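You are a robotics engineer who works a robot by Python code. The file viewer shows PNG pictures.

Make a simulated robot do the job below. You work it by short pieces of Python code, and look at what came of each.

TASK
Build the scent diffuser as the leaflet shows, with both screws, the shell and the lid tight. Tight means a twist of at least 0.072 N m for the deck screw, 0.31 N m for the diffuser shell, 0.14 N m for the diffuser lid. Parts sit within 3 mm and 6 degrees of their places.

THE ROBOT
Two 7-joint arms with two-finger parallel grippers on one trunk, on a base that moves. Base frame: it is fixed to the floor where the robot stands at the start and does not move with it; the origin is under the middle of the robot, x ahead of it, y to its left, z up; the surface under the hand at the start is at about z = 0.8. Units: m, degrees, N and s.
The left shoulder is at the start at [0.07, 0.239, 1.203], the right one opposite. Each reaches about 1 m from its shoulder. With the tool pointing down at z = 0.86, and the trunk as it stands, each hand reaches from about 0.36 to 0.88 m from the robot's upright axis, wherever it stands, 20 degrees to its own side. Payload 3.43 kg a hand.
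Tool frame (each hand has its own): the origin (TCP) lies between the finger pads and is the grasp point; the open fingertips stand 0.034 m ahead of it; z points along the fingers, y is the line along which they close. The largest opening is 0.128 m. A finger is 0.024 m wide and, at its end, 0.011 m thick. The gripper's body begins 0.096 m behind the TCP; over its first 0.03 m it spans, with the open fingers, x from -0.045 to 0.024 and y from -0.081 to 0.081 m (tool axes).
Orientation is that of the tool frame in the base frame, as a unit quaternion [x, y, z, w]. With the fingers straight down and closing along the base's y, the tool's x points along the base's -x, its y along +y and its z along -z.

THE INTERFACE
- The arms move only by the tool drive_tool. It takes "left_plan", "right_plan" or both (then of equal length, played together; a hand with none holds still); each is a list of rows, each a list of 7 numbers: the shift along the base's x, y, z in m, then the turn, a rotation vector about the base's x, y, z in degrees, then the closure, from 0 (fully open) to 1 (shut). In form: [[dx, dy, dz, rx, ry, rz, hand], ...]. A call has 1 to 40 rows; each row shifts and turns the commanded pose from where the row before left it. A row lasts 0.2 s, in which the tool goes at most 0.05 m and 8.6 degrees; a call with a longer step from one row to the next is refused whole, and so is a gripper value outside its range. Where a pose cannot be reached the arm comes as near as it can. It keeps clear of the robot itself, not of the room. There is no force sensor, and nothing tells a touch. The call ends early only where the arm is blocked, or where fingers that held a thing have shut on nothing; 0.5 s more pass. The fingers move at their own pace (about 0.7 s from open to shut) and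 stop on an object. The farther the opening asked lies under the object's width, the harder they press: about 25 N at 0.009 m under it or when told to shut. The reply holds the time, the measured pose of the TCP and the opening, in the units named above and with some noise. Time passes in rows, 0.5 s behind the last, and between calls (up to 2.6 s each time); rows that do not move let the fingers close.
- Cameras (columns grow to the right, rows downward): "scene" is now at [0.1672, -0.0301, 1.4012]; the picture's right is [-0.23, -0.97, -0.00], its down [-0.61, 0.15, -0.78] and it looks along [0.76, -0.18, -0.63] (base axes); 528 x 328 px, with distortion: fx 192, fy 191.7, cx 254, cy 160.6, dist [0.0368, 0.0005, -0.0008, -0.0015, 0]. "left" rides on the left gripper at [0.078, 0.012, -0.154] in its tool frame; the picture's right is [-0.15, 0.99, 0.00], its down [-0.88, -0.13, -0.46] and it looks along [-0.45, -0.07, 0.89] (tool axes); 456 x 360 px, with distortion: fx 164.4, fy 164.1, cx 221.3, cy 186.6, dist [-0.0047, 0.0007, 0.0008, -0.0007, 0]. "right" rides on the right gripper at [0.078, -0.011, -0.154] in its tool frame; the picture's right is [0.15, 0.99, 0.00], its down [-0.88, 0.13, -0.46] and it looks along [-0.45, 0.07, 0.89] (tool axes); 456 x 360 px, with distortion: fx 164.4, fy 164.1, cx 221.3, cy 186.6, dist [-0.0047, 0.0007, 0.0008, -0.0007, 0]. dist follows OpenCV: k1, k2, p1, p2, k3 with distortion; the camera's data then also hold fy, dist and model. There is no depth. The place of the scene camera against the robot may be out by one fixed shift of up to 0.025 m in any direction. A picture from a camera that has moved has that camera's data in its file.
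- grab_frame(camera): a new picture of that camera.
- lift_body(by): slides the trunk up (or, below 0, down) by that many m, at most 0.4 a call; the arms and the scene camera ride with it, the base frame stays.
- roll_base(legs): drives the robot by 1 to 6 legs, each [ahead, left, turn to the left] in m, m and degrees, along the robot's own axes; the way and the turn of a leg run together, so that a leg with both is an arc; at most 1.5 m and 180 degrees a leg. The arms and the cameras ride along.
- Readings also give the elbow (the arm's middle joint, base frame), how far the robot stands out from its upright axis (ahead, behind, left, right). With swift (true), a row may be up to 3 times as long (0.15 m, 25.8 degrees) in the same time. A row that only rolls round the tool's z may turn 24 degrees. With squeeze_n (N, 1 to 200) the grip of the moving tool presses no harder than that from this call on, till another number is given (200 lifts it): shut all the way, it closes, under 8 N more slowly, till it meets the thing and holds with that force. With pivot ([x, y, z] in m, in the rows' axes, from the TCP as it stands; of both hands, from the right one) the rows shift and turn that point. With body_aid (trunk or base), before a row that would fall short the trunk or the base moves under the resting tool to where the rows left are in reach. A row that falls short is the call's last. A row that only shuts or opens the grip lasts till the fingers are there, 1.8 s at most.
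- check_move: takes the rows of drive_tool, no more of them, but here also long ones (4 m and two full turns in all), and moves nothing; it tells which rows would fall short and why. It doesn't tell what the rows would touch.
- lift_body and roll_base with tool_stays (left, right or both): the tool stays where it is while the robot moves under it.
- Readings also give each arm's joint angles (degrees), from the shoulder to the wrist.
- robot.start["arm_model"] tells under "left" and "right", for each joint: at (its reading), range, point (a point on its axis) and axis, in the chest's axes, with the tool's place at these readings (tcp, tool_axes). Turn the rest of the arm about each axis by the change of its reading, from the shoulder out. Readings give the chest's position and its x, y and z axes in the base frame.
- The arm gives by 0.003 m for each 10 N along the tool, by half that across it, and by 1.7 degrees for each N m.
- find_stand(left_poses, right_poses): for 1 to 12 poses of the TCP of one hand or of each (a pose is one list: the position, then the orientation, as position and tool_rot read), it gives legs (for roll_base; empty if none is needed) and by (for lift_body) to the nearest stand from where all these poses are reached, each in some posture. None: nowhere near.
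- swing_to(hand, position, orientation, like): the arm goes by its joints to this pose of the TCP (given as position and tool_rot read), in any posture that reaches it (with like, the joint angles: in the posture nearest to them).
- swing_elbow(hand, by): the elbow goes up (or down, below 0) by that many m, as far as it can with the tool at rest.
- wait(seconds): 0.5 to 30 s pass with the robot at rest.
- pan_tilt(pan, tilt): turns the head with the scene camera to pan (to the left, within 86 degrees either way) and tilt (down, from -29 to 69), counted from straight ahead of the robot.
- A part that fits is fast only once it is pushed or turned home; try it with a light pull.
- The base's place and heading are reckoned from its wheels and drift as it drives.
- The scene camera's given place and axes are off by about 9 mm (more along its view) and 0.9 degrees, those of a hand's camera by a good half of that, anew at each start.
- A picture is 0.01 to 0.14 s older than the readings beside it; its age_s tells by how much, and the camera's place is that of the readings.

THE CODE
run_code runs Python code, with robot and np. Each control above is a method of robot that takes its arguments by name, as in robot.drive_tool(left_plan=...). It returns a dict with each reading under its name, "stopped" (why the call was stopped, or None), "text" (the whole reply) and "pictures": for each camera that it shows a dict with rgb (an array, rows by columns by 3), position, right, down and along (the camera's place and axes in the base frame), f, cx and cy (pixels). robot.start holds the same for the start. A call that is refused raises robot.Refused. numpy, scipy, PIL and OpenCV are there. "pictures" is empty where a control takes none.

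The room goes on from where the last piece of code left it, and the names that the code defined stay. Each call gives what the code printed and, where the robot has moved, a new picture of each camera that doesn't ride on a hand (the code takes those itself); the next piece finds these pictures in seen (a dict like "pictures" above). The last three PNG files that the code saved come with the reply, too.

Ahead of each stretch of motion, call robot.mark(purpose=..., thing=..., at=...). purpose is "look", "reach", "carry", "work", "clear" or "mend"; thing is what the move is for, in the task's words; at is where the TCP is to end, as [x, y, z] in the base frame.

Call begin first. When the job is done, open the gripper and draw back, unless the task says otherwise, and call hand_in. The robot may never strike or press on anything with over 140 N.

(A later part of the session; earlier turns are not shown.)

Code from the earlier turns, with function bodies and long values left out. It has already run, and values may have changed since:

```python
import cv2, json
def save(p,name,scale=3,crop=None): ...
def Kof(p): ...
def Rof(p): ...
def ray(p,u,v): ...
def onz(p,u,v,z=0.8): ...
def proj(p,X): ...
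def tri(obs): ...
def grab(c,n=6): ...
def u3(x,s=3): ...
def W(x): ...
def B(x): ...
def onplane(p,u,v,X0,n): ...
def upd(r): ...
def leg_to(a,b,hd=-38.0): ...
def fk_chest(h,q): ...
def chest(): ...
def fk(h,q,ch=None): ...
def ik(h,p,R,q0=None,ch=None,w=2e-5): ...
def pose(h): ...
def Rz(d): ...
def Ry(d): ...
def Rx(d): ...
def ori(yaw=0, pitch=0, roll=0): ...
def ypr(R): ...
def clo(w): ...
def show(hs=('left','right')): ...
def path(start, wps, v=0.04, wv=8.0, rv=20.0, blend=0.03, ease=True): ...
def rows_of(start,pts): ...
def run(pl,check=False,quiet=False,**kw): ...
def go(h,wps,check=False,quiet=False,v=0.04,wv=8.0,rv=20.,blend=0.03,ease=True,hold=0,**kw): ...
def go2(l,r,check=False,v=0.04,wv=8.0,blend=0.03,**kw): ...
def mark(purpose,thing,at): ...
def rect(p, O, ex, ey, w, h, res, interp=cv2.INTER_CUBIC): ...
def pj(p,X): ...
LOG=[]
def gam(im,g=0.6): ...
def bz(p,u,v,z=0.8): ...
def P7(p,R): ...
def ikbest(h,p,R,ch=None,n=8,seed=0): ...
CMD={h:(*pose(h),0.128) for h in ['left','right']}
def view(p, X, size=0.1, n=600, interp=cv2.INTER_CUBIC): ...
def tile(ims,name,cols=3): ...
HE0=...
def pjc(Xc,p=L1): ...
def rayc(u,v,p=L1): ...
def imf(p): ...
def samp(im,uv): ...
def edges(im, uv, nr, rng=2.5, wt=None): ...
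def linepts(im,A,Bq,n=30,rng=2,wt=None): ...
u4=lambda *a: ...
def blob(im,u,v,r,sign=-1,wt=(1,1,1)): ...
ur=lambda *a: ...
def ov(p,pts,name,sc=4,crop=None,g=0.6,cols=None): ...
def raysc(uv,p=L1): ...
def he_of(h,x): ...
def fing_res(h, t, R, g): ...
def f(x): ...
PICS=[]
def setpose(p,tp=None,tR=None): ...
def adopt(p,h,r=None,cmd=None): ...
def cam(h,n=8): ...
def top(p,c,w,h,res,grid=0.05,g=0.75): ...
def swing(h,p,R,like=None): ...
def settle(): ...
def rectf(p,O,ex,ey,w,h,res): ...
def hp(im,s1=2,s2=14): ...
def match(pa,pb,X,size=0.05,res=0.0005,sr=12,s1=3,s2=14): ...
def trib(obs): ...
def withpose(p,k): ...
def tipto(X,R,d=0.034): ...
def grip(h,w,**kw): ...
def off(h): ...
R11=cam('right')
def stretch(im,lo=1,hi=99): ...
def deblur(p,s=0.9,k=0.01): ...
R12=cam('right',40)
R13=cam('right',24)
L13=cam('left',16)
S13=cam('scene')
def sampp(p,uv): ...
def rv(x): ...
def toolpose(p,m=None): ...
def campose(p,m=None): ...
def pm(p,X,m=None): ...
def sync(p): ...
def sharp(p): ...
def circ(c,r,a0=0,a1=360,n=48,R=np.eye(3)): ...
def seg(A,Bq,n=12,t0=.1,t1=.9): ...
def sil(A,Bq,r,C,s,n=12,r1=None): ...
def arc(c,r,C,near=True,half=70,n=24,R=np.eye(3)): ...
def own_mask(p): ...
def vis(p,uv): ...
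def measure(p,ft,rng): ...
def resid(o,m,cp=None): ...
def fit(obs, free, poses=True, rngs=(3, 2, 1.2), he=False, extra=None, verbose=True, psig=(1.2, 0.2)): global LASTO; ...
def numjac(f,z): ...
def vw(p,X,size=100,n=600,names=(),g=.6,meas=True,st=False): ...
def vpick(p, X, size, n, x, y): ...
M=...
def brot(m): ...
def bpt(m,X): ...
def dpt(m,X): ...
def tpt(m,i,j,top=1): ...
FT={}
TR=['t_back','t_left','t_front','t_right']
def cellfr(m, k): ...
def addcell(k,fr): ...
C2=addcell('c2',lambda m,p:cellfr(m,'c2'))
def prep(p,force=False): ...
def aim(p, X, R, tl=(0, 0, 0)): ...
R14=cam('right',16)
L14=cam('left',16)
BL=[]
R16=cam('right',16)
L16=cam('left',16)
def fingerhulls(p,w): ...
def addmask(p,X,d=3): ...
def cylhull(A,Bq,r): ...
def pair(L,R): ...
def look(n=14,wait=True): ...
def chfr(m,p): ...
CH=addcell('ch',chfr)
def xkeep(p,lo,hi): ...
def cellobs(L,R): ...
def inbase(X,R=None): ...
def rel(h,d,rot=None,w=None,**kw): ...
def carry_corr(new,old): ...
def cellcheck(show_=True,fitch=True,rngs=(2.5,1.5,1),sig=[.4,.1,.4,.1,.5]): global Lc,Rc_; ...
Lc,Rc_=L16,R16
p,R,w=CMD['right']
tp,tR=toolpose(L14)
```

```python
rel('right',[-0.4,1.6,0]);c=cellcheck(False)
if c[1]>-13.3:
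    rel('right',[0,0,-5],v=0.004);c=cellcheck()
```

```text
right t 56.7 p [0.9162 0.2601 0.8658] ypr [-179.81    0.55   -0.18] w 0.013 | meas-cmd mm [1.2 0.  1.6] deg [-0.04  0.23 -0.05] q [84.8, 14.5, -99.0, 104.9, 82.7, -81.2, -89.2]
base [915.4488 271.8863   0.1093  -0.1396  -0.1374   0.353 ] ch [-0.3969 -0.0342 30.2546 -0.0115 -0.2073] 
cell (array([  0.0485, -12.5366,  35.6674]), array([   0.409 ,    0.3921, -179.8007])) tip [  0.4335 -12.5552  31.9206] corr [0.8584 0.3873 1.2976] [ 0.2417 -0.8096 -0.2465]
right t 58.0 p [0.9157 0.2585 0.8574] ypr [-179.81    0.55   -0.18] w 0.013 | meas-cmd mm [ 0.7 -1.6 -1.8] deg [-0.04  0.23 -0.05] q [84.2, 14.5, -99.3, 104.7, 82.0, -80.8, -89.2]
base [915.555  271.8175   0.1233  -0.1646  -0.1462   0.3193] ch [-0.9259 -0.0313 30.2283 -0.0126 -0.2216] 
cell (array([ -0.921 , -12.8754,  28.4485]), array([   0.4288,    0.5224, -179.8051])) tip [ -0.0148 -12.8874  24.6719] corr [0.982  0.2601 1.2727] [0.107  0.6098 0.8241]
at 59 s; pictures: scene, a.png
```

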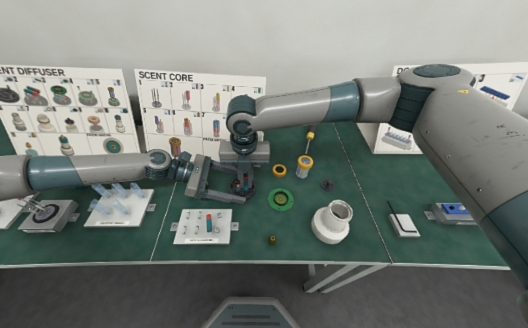

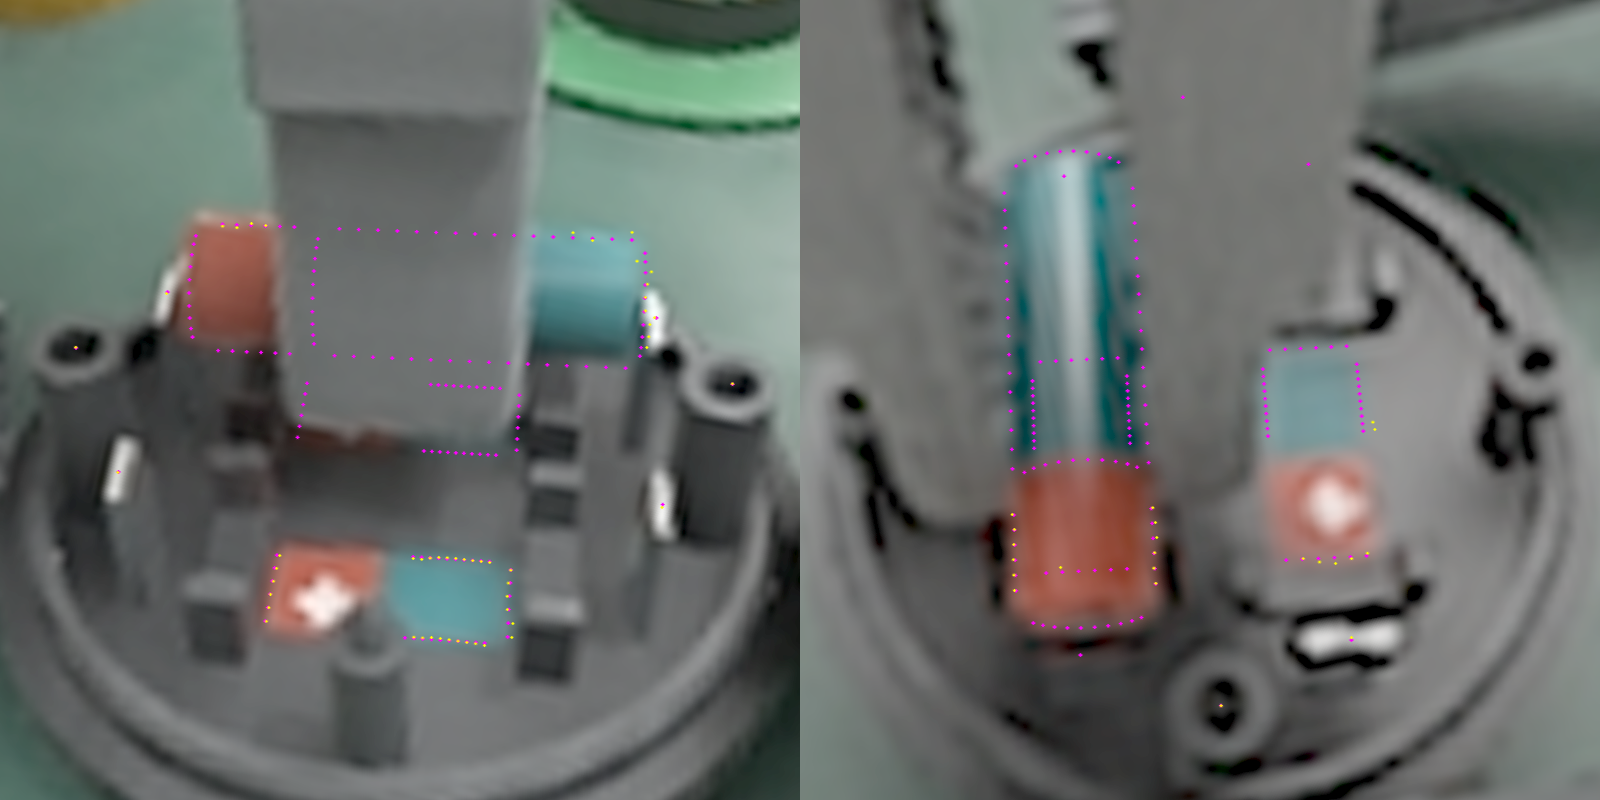

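```python
mark('work','cell',bpt(M,[0,-13.5,49])/1000)
M['ch'][0]=-0.4
rel('right',[0,0,-9.5],v=0.004);c=cellcheck(fitch=False)
def tc(p): return (toolpose(p)[0]-p['cmd'][0]*1000).round(1)
print([tc(p) for p in PICS[-9::2]])
print([(p['gp']*1000-toolpose(p)[0]).round(1) for p in PICS[-9::2]])
```

```text
right t 59.5 p [0.9158 0.2592 0.8527] ypr [-179.81    0.55   -0.18] w 0.013 | meas-cmd mm [ 0.8 -0.9  3. ] deg [-0.04  0.23 -0.05] q [83.7, 14.5, -99.6, 104.3, 81.5, -80.5, -89.5]
base [915.5375 271.9468   0.1156  -0.0724  -0.0931   0.3207] ch [-0.4    -0.0313 30.2283 -0.0126 -0.2216] 
cell (array([ -0.4708, -13.3453,  22.8396]), array([   0.3964,    0.5597, -179.8799])) tip [ -0.0929 -13.3662  19.0656] corr [0.8386 0.2729 1.2585] [ 0.139  -0.5557 -0.0008]
[array([-0.1,  0.2, 10.1]), array([ 0.9, -1. ,  1.3]), array([ 1.3, -0.7,  1.2]), array([ 1. , -1.1, -1. ]), array([ 0.9, -1.5,  2.9])]
[array([-1.3,  0.9,  1.1]), array([-0.7,  0.4, -0.3]), array([-0.3,  1.5, -0.2]), array([-0.4,  0.6, -0.4]), array([-1.8,  1.1, -0.6])]
at 60 s; pictures: scene, a.png
```

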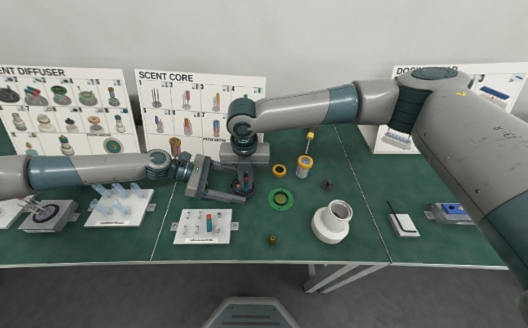

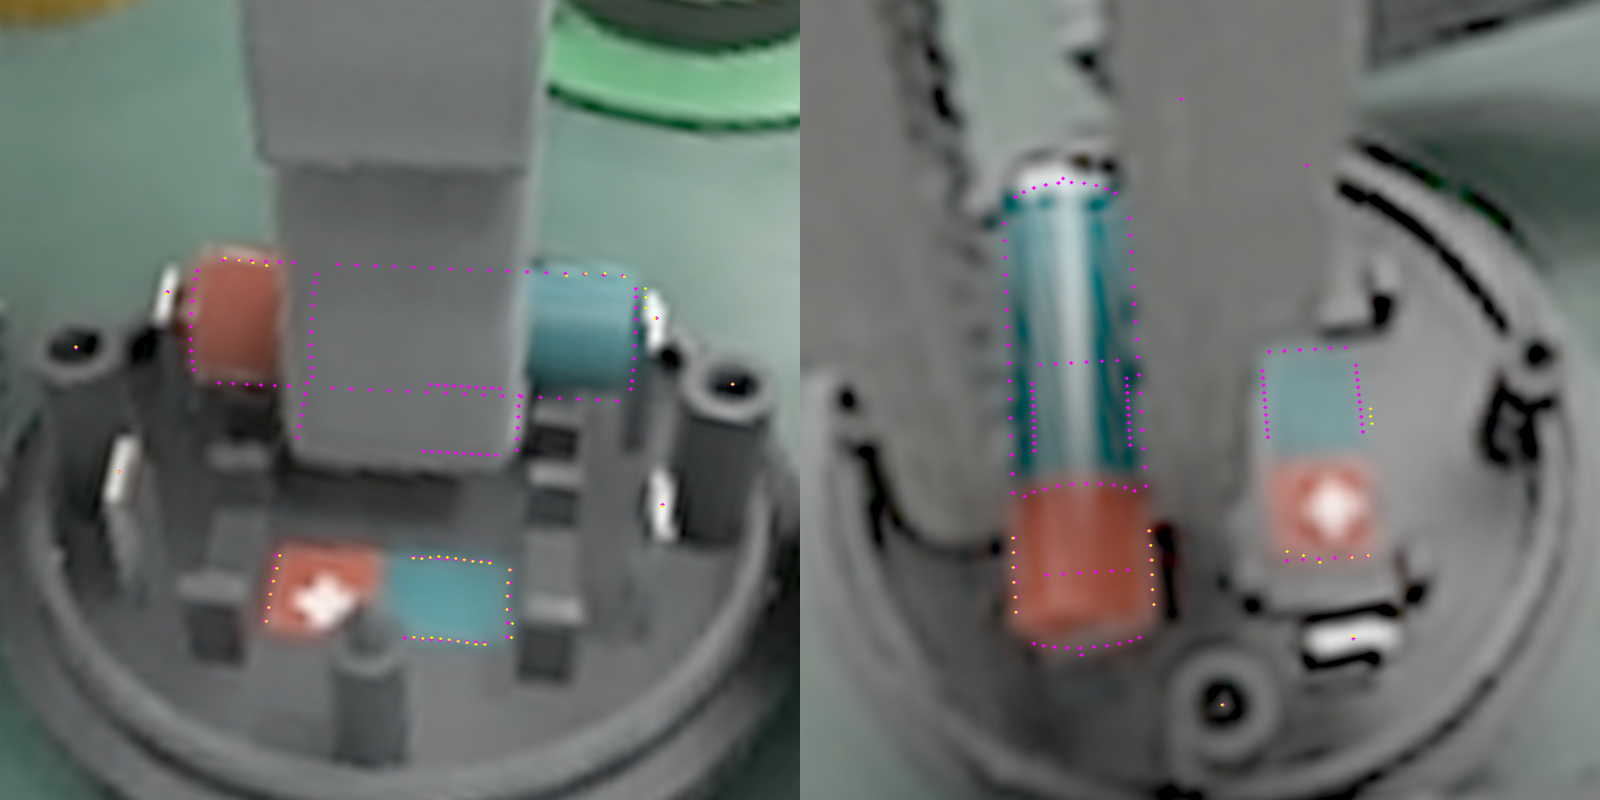

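```python
def trim(obs):
    A=np.zeros((3,3));b=np.zeros(3)
    for p,uv in obs:
        C,R=campose(p);d=R@raysc([uv])[0];d/=np.linalg.norm(d);K=np.eye(3)-np.outer(d,d);A+=K;b+=K@C
    X=np.linalg.solve(A,b);return X,[np.round(pm(p,X)[0]-uv,1) for p,uv in obs]
def hit(p,uv,X0,n):
    C,R=campose(p);d=R@raysc([uv])[0];return C+d*((np.array(X0)-C)@n)/(d@n)
sv=M['base'].copy();M['base']=np.array([915.39,271.92,0,.18,0,0]);X0=bpt(M,[0,0,15])
for a,b in [((527,271),(368,205)),((525,362),(305,305)),((524,412),(273,365)),((522,518),(218,480))]:
    pass
for a,b in [((527,271),(218,480)),((525,362),(273,365)),((524,412),(305,305)),((522,518),(368,205)),((252,503),(575,335)),((270,397),(492,488))]:
    X,r=trim([(L14,vpick(L14,X0,110,800,*a)),(R12,vpick(R12,X0,110,800,*b))]);print(inbase(X),r)
def plane(p,O,ex,ey,w,h,res=0.05,grid=2,g=.6):
    im=stretch(gam(rect(sharp(p),np.array(O)/1000,ex,ey,w/1000,h/1000,res/1000),g));H,Wd=im.shape[:2]
    for x in np.arange(-int(w/2/grid),int(w/2/grid)+1)*grid:
        for y in np.arange(-int(h/2/grid),int(h/2/grid)+1)*grid:
            cv2.drawMarker(im,(int(round(Wd/2+x/res)),int(round(H/2+y/res))),(255,255,0) if x==0 or y==0 else (255,0,255),0,5,1)
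    return im
tile([plane(R11,bpt(M,[-13.3,0,16]),[0,1,0],[0,0,-1],70,24),plane(R14,bpt(M,[13.3,0,16]),[0,-1,0],[0,0,-1],70,24),plane(L14,bpt(M,[0,-3.5,16]),[-1,0,0],[0,0,-1],70,24)],'a.png',1)
M['base']=sv
```

```text
[-16.4014 -21.9785  19.8115] [array([-0.3,  0.1]), array([0.2, 0.2])]
[-16.9527  -4.5112  19.2173] [array([ 0.1, -0. ]), array([-0.1, -0.1])]
[-16.9821   4.8696  19.5491] [array([ 0.2, -0.1]), array([-0.1, -0.1])]
[-16.6109  21.7249  18.696 ] [array([-0.2,  0.1]), array([0.1, 0.1])]
[17.3986 19.3639 15.3852] [array([ 0.2, -0.1]), array([-0.1, -0.1])]
[17.744  -3.9069  9.9535] [array([ 1. , -0.3]), array([-0.6, -0.5])]
at 60 s; pictures: a.png
```

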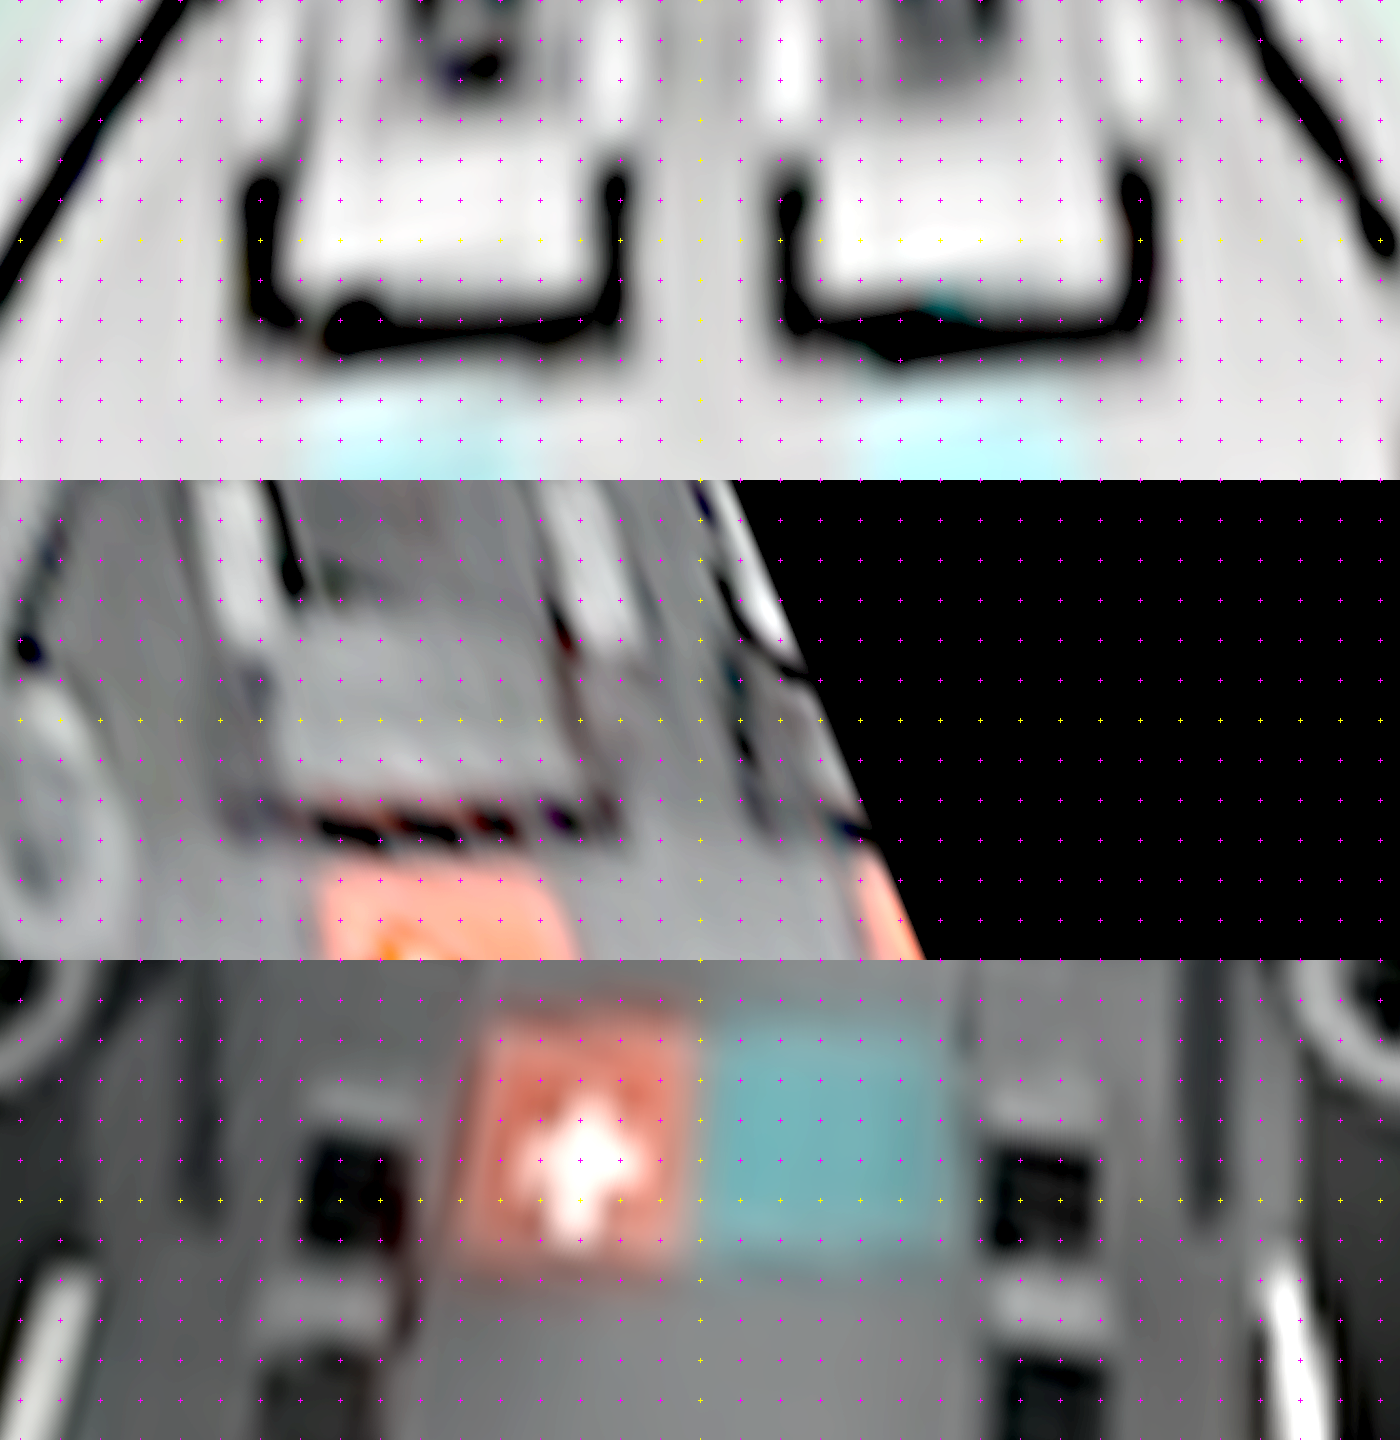

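```python
rel('right',[0,0,-5],v=0.003);c=cellcheck(fitch=False);print(tc(Rc_))
```

```text
right t 61.1 p [0.9157 0.2581 0.8482] ypr [-179.81    0.51   -0.07] w 0.013 | meas-cmd mm [ 0.7 -2.   3.5] deg [-0.15  0.2  -0.05] q [83.4, 14.3, -99.9, 104.1, 81.0, -80.4, -89.4]
base [915.5445 272.0143  -0.0341  -0.0601  -0.0558   0.3017] ch [-0.4    -0.0313 30.2283 -0.0126 -0.2216] 
cell (array([ -0.3605, -13.3463,  18.8063]), array([   0.3629,    0.4205, -179.7591])) tip [  0.0265 -13.3594  15.0331] corr [0.8468 0.2734 1.0153] [0.2234 0.6096 0.6085]
[ 0.9 -1.5  3.7]
at 62 s; pictures: scene, a.png
```

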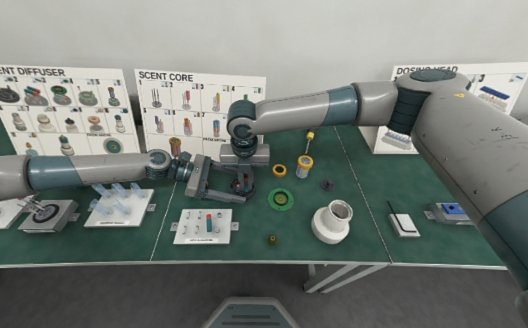

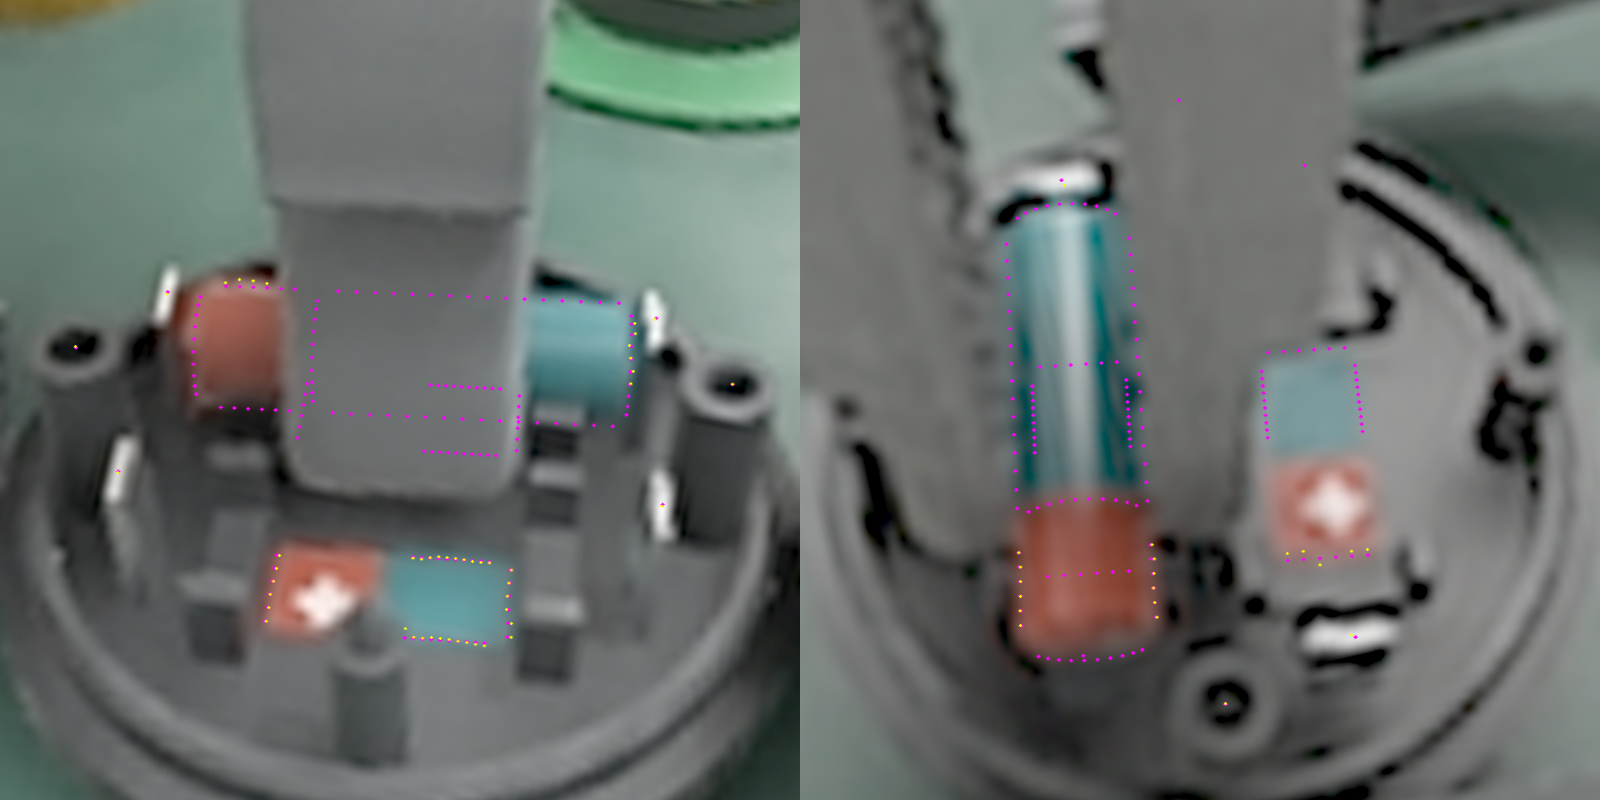

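```python
rel('right',[0,0,-3.5],v=0.003);c=cellcheck(fitch=False);print(tc(Rc_))
rel('right',[0,0,8.0],v=0.004);c=cellcheck(False,fitch=False);print(tc(Rc_))
```

```text
right t 62.2 p [0.9159 0.2604 0.8477] ypr [-179.81    0.29   -0.14] w 0.013 | meas-cmd mm [0.8 0.3 6.5] deg [-0.07 -0.02 -0.05] q [83.3, 14.3, -99.9, 104.1, 80.8, -80.3, -89.4]
base [915.4163 272.1635  -0.123   -0.1686  -0.0249   0.3828] ch [-0.4    -0.0313 30.2283 -0.0126 -0.2216] 
cell (array([ -0.1329, -13.4051,  18.6256]), array([   0.435 ,    0.2788, -179.9326])) tip [  0.2635 -13.4291  14.8534] corr [0.7643 0.3204 0.9157] [ 0.1203 -1.7802  0.4315]
[ 1.  -1.3  6.9]
right t 63.6 p [0.9156 0.2607 0.848 ] ypr [-179.92    0.36    0.  ] w 0.013 | meas-cmd mm [ 0.5  0.7 -1.2] deg [-0.22  0.05 -0.16] q [83.3, 14.3, -99.8, 104.4, 80.9, -80.5, -89.1]
base [915.176  272.5575   0.0173  -0.0561  -0.0223   0.3641] ch [-0.4    -0.0313 30.2283 -0.0126 -0.2216] 
cell (array([ -0.3194, -13.2723,  19.3485]), array([   0.2155,    0.3129, -179.8458])) tip [  0.0747 -13.2921  15.5761] corr [-0.5967  1.105   0.0727] [-0.0764  0.883   0.095 ]
[ 0.6 -0.9 -0.2]
at 64 s; pictures: scene, a.png
```

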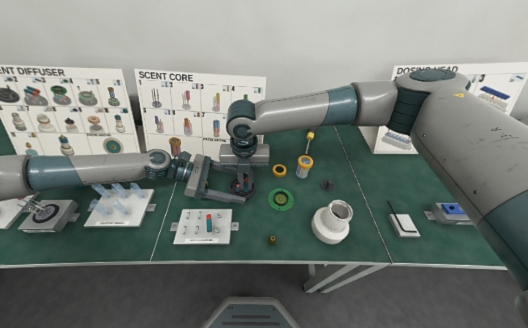

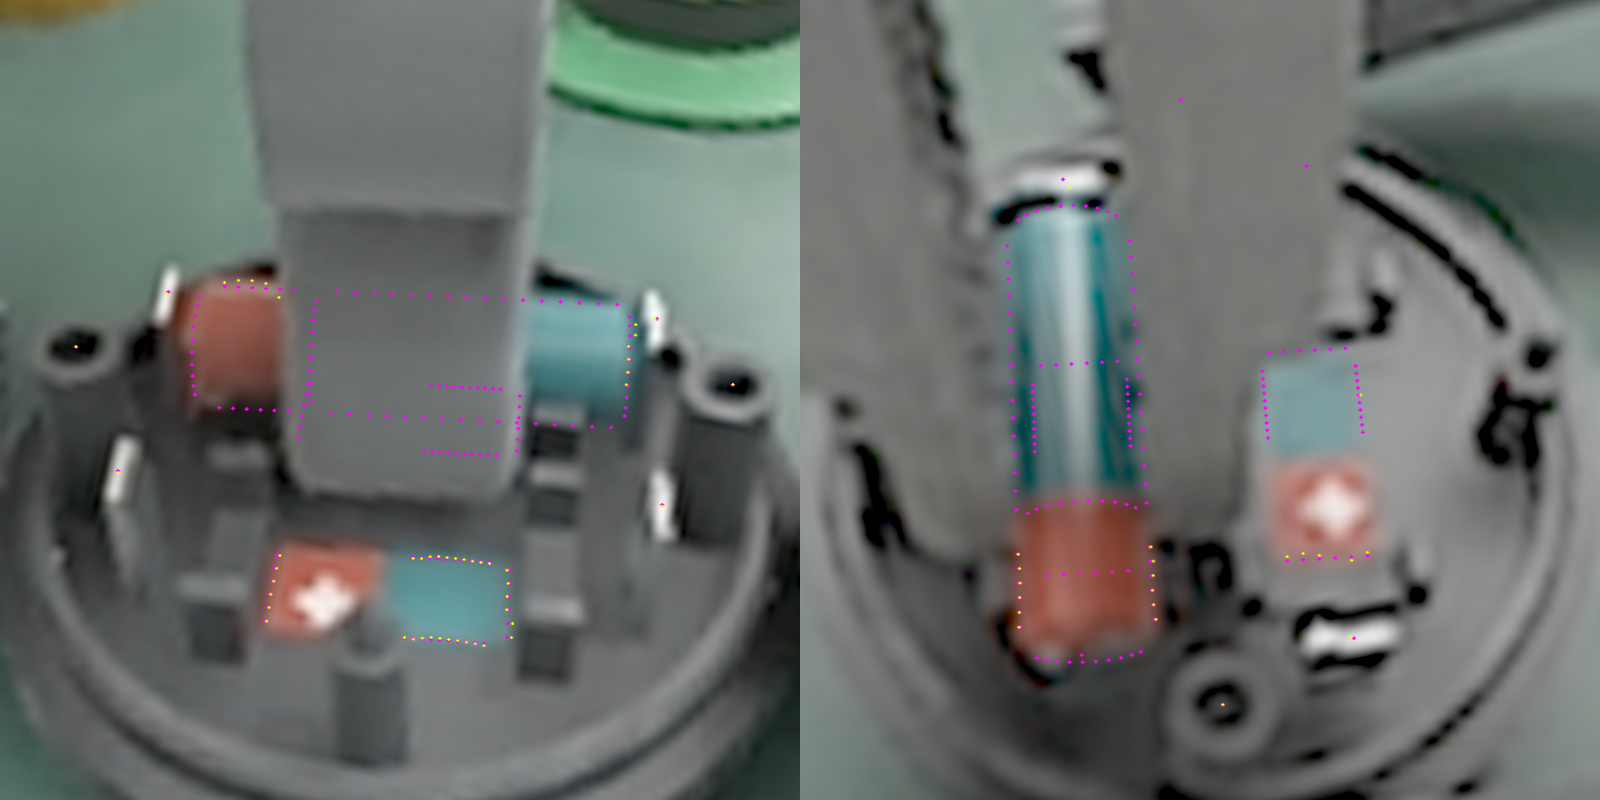

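```python
La=Lc
rel('right',[0,0,1.5],v=0.004);c=cellcheck(False,fitch=False);print(tc(Rc_))
if c[2]<20.2:
    mark('clear','cell',[0.87,0.3,0.9])
    rel('right',[0,0.8,-1.5],w=0.0158)
    rel('right',[0,0.3,26],v=0.007)
    L17,R17=look()
    tile([vw(p,bpt(M,[0,0,20]),100,800,['b_h']) for p in(L17,R17)],'a.png',2)
```

```text
right t 64.4 p [0.9157 0.2582 0.8491] ypr [-179.92    0.25   -0.03] w 0.013 | meas-cmd mm [ 0.7 -1.8 -1.6] deg [-0.18 -0.06 -0.16] q [83.3, 14.3, -99.8, 104.3, 80.9, -80.5, -89.2]
base [915.4664 272.5098   0.3751  -0.0574  -0.0487   0.3101] ch [-0.4    -0.0313 30.2283 -0.0126 -0.2216] 
cell (array([ -0.3234, -13.2511,  19.6192]), array([   0.2186,    0.4191, -179.8699])) tip [  0.0637 -13.2725  15.8461] corr [-0.5431  0.8108 -0.4229] [ 0.3191 -0.0458  0.2289]
[ 0.9 -0.9 -1.1]
right t 65.7 p [0.915  0.2612 0.849 ] ypr [-179.92    0.36    0.  ] w 0.0162 | meas-cmd mm [-0.1  0.3 -0.2] deg [-0.22  0.05 -0.16] q [83.4, 14.0, -99.8, 104.1, 81.1, -80.7, -89.1]
right t 67.2 p [0.9143 0.2612 0.8744] ypr [-179.92    0.25   -0.03] w 0.0157 | meas-cmd mm [-0.7  0.  -0.8] deg [-0.18 -0.06 -0.16] q [85.3, 14.3, -98.1, 105.3, 83.4, -82.3, -88.7]
at 68 s; pictures: scene, a.png
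```

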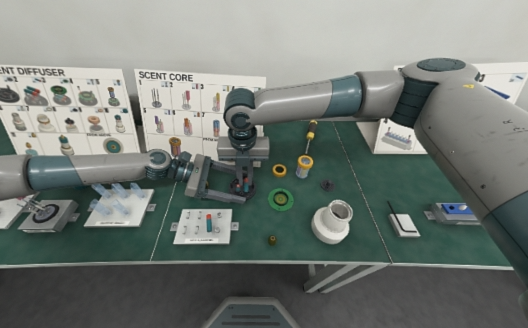

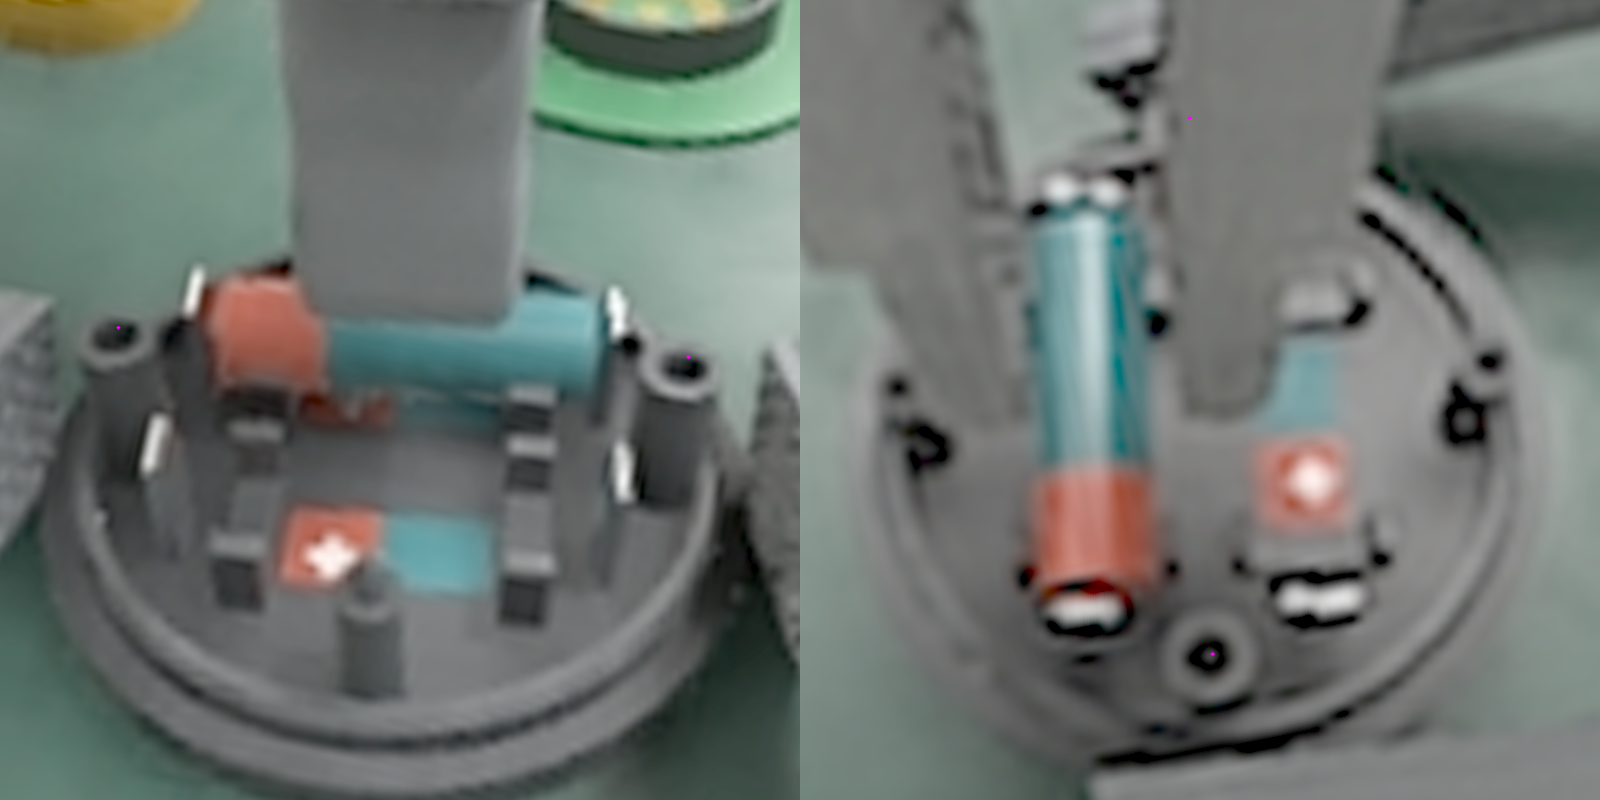

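```python
M['cb']=np.array([-0.4,-13.5,19,0,0]);CB=addcell('cb',lambda m,p:(bpt(m,m['cb'][:3]),brot(m)@Rz(m['cb'][3])@Ry(m['cb'][4])))
carry_corr((L17,R17),(Lc,Rc_));pair(L17,R17)
def F(k,**kw): return dict(FT[k],name=k,**kw)
fit([(L17,['or_o','or_i','dk_o','b_h','b_c']+BL[:4]+[F('cb_ra',wt=(1,0,0)),F('cb_ta',wt=(0,1,1)),F('cb_tb',wt=(0,1,1)),F('cb_m')]),(R17,['or_o','or_i','dk_o','dk_g','b_h','b_c',F('cb_m'),F('cb_ra',wt=(1,0,0)),F('cb_rb',wt=(1,0,0))])],dict(base=[2,2,.3,1,.3,.3],cb=[1,1,1,1,1]))
print(inbase(toolpose(R17)[0]))
S17=cam('scene');ims=[]
for S_,p in((S13,R13),(S13,L13),(S17,L17)):
    X=p['tp']+p['tR']@HE0[p['hand']][0];im=gam(view(S_,X,0.2));cv2.drawMarker(im,(300,300),(255,0,255));ims.append(im)
tile(ims,'a.png')
ax=Rz(M['c2'][3])[:,0];X2=M['c2'][:3]+ax*0.5+[0,0,-4]
t2,R2=aim(R17,X2+[0,0,17],ori(180+M['c2'][3]),(0,0,34))
go('right',[([0.87,0.26,0.885],),([0.795,0.31,0.885],R2),(t2,R2,0.026),(t2-[0,0,0.017],)],check=True)
```

```text
base [915.63 272.07   0.22  -0.    -0.03   0.19] +- [0.31 0.26 0.25 0.27 0.27 0.25]
cb [ -0.52 -13.09  19.24   0.11  -0.2 ] +- [0.23 0.33 0.39 0.71 0.76]
P33 [-0.28 -0.96  1.18  0.04  0.05  0.08] +- [0.33 0.3  0.36 0.12 0.1  0.11]
P34 [ 0.27  0.01  1.   -0.1   0.17  0.12] +- [0.31 0.26 0.44 0.17 0.14 0.09]
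P33 left or_o:24/0.12 or_i:24/0.09 dk_o:24/0.05 b_h:2/0.02 b_c:4/0.06 blla:9/0.07 bllae:6/0.12 bllb:10/0.07 bllbe:6/0.26 cb_ra:3/0.24 cb_ta:4/0.15 cb_tb:8/0.30 cb_m:3/0.08
P34 right or_o:24/0.07 or_i:24/0.08 dk_o:40/0.06 dk_g:24/0.08 b_h:1/0.04 b_c:3/0.51 cb_m:9/0.09 cb_ra:4/0.15 cb_rb:6/0.55
[ -1.157  -11.0821  75.869 ]
7 rows; every row is in reach
at 68 s; pictures: scene, a.png
```

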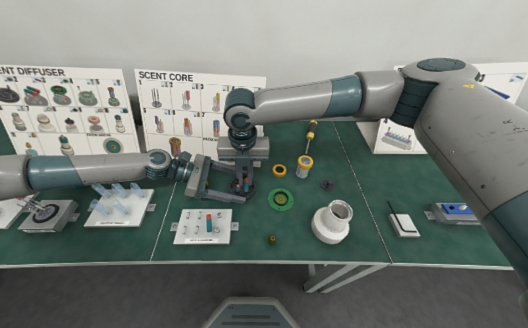

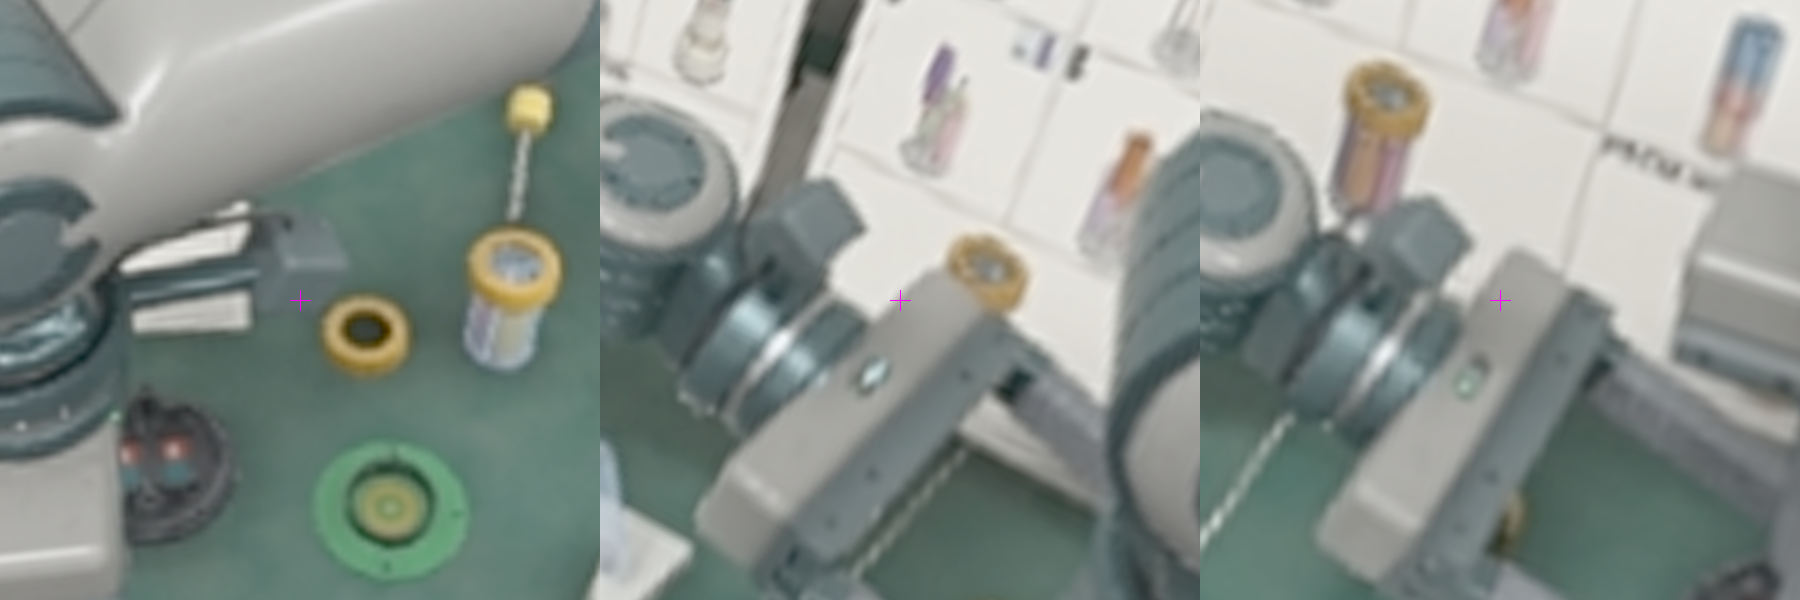

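```python
mark('reach','cell',t2-[0,0,0.017])
go('right',[([0.895,0.26,0.89],),([0.795,0.31,0.89],R2),(t2+[0,0,0.015],R2,0.026),(t2,)]);L18,R18=look()
fit([(R18,TR+C2)],dict(c2=[.3,.3,.1,.3,.01]),rngs=(3,1.5,1))
tp,tR=toolpose(R18);print(tp+tR[:,2]*34,ypr(tR),X2)
save(gam(sharp(R18)['rgb']),'b.png',4,(0,0,456,260));save(vw(R18,X2,130,800,C2+TR),'a.png',1)
```

```text
right t 69.5 p [0.7917 0.3608 0.8671] ypr [-169.07   -0.2    -0.17] w 0.0262 | meas-cmd mm [-0.8  0.1  4. ] deg [-0.23  0.02  0.01] q [83.5, -0.9, -100.0, 111.9, 79.7, -83.2, -77.3]
c2 [791.56 360.34 816.34  10.86   0.01] +- [0.16 0.16 0.1  0.24 0.01]
P36 [ 1.58 -0.93 -0.52 -0.08  0.03 -0.03] +- [0.21 0.26 0.31 0.18 0.17 0.11]
P36 right t_back:20/0.10 t_left:13/0.07 t_front:9/0.09 t_right:7/0.05 c2_ta:16/0.05 c2_tb:16/0.08 c2_ra:6/0.10 c2_rb:6/0.48 c2_m:9/0.11 c2_n:10/0.13 c2_p:10/0.18
[793.2847 360.3387 832.5836] [-169.1002   -0.2336   -0.2328] [792.1883 360.5412 812.3433]
at 70 s; pictures: scene, b.png, a.png
```

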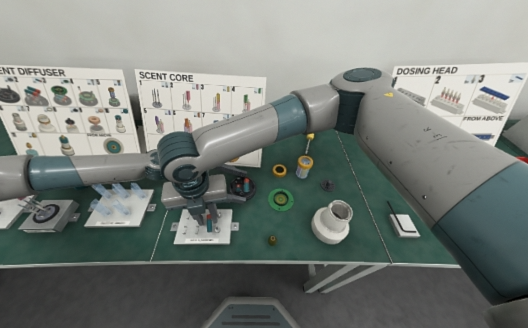

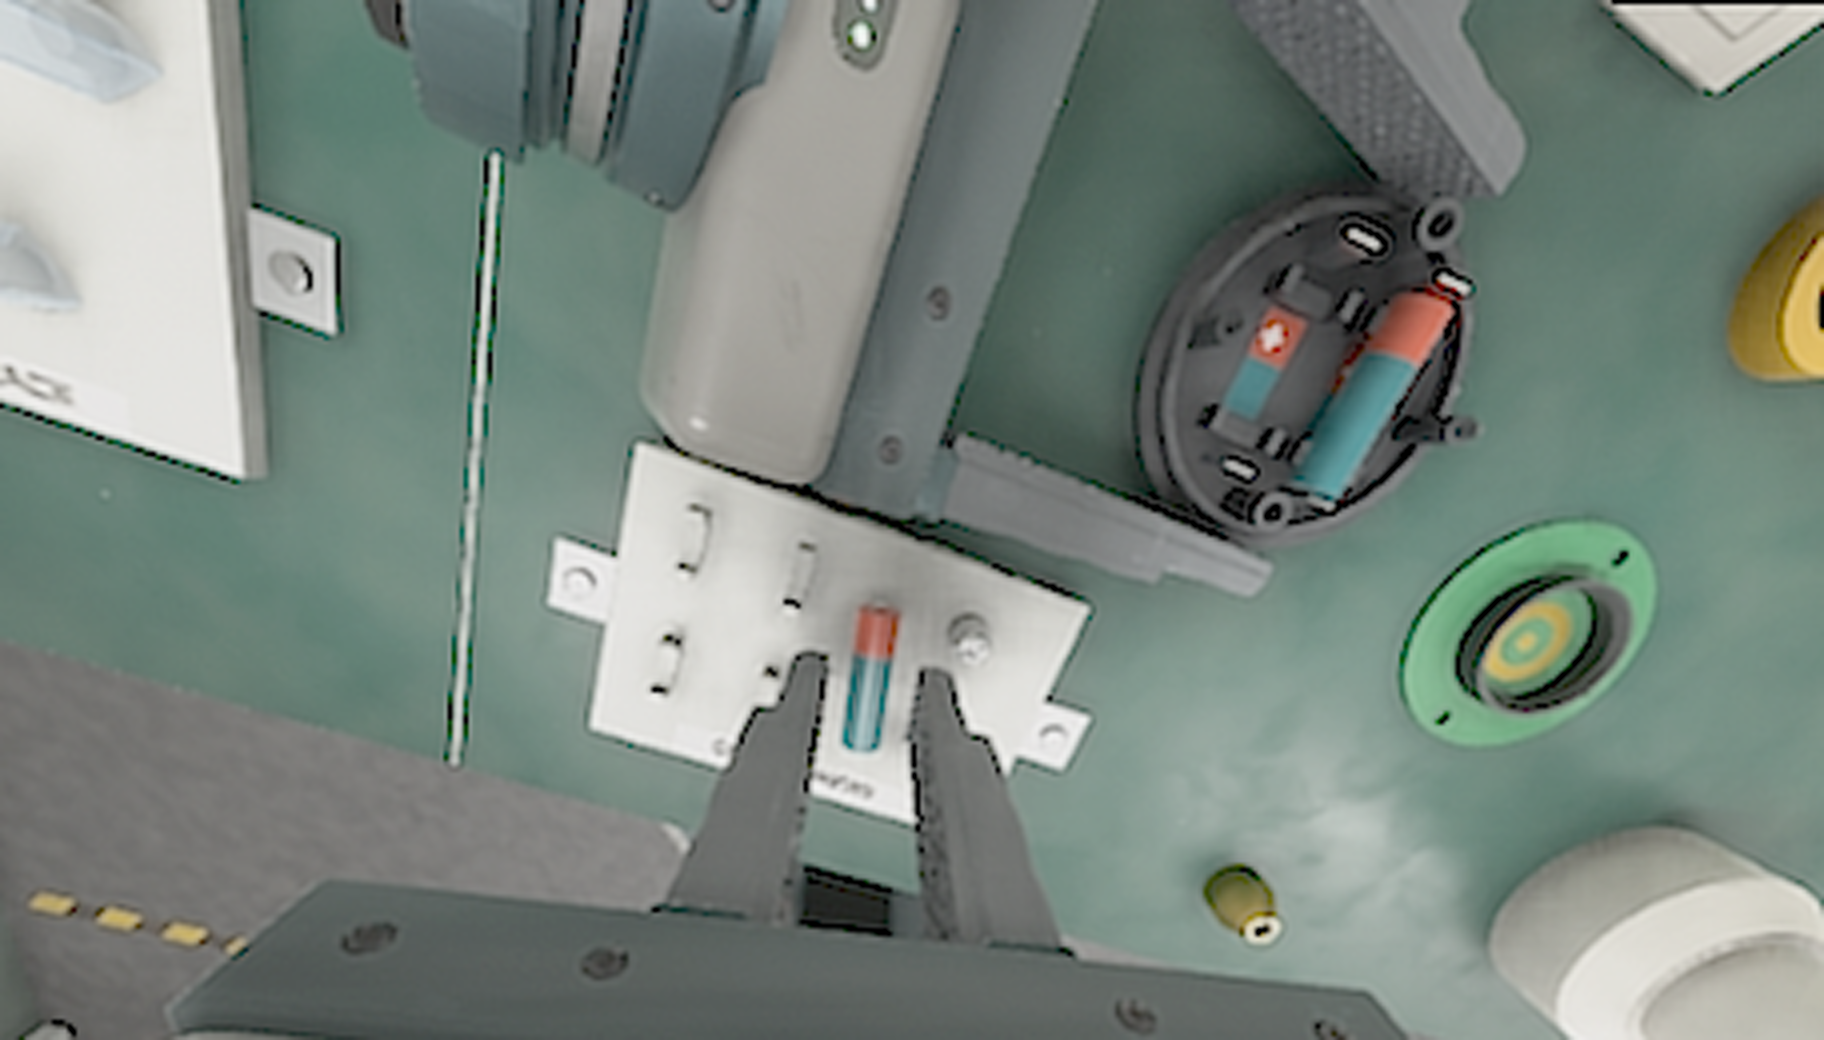

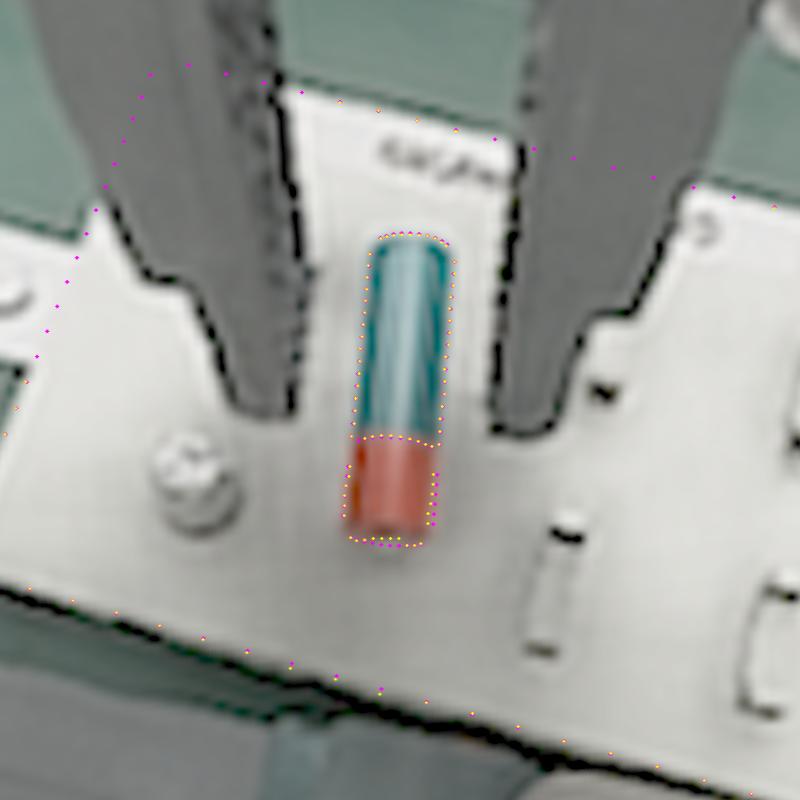

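```python
show()
for c,r in LOG[-16:]:
    print(r['t'],np.round(B(r['chest position'])*1000,1),np.round((B(r['right_position'])-c['right'][0])*1000,1),np.round((B(r['left_position'])-c['left'][0])*1000,1),r['trunk travel left (down, up)'])
fit([(L18,['or_o','or_i','dk_o','dk_h','b_h','b_c']+BL[:4])],dict(base=[2,2,.3,1,.3,.3]));print(toolpose(L18)[0],toolpose(L17)[0])
S18=cam('scene');save(S18,'a.png',8,(100,120,300,260))
```

```text
left t 70.0 p [0.9162 0.2952 0.8258] ypr [ 89.8  -65.05  -0.18] w 0.092 | meas-cmd mm [ 0.9  2.  -0.4] deg [-0.27  0.04  0.11] q [63.9, 47.2, -98.1, 105.1, 139.1, -24.0, 94.9]
right t 70.0 p [0.7916 0.3611 0.8671] ypr [-169.07   -0.28   -0.3 ] w 0.0262 | meas-cmd mm [-0.9  0.4  4. ] deg [-0.08 -0.04  0.01] q [83.5, -0.8, -100.0, 112.0, 79.6, -83.1, -77.2]
46.9 [ 402.6  246.1 1201.7] [0.  0.  0.6] [-0.2  0.9 -0.9] [-0.682, 0.258]
47.9 [ 402.5  246.1 1201.7] [-0.  -0.6  0.6] [-0.4  0.7 -0.8] [-0.682, 0.258]
51.3 [ 402.9  245.6 1200.4] [-1.   2.5  1.5] [-0.4  0.7 -0.8] [-0.682, 0.258]
52.4 [ 402.9  245.4 1200.5] [0.4 2.1 0.7] [-0.4  0.7 -0.8] [-0.682, 0.258]
53.9 [ 400.4  244.1 1201.9] [-0.6  0.8 10.4] [-0.5  0.8 -0.8] [-0.682, 0.258]
55.6 [ 403.9  244.1 1202. ] [ 1.4 -1.5  1.2] [-0.5  0.7 -0.8] [-0.682, 0.258]
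56.7 [ 403.9  244.2 1202.2] [1.2 0.  1.6] [-0.4  0.6 -0.8] [-0.682, 0.258]
58.0 [ 403.9  244.1 1202.2] [ 0.7 -1.6 -1.8] [-0.4  0.6 -0.8] [-0.682, 0.258]
59.5 [ 402.2  244.3 1202.3] [ 0.8 -0.9  3. ] [-0.3  0.7 -0.8] [-0.682, 0.258]
61.1 [ 402.2  244.2 1202.2] [ 0.7 -2.   3.5] [-0.3  0.7 -0.8] [-0.682, 0.258]
62.2 [ 401.8  244.1 1202.3] [0.8 0.3 6.5] [-0.4  0.7 -0.8] [-0.682, 0.258]
63.6 [ 402.9  244.8 1202.1] [ 0.5  0.7 -1.2] [-0.6  1.1 -0.7] [-0.682, 0.258]
64.4 [ 402.8  244.8 1202.4] [ 0.7 -1.8 -1.6] [0.9 0.6 0.5] [-0.682, 0.258]
65.7 [ 402.5  244.5 1202.4] [-0.1  0.3 -0.2] [ 0.9  2.  -0.2] [-0.682, 0.258]
67.2 [ 402.6  244.7 1202.4] [-0.7  0.  -0.8] [ 0.8  2.1 -0.3] [-0.682, 0.258]
69.5 [ 402.6  244.4 1202.4] [-0.8  0.1  4. ] [ 0.9  2.  -0.4] [-0.682, 0.258]
base [915.75 272.17   0.21   0.05  -0.04   0.19] +- [0.41 0.4  0.27 0.34 0.28 0.27]
P35 [-0.26 -0.74  1.14 -0.    0.07  0.03] +- [0.45 0.36 0.36 0.13 0.11 0.15]
P35 left or_o:24/0.08 or_i:24/0.13 dk_o:40/0.07 dk_h:2/0.09 b_h:2/0.08 b_c:4/0.07 blla:10/0.15 bllae:6/0.10 bllb:10/0.14 bllbe:6/0.08
[915.891  294.4873 826.9445] [915.8189 294.3439 826.9831]
at 70 s; pictures: a.png
```

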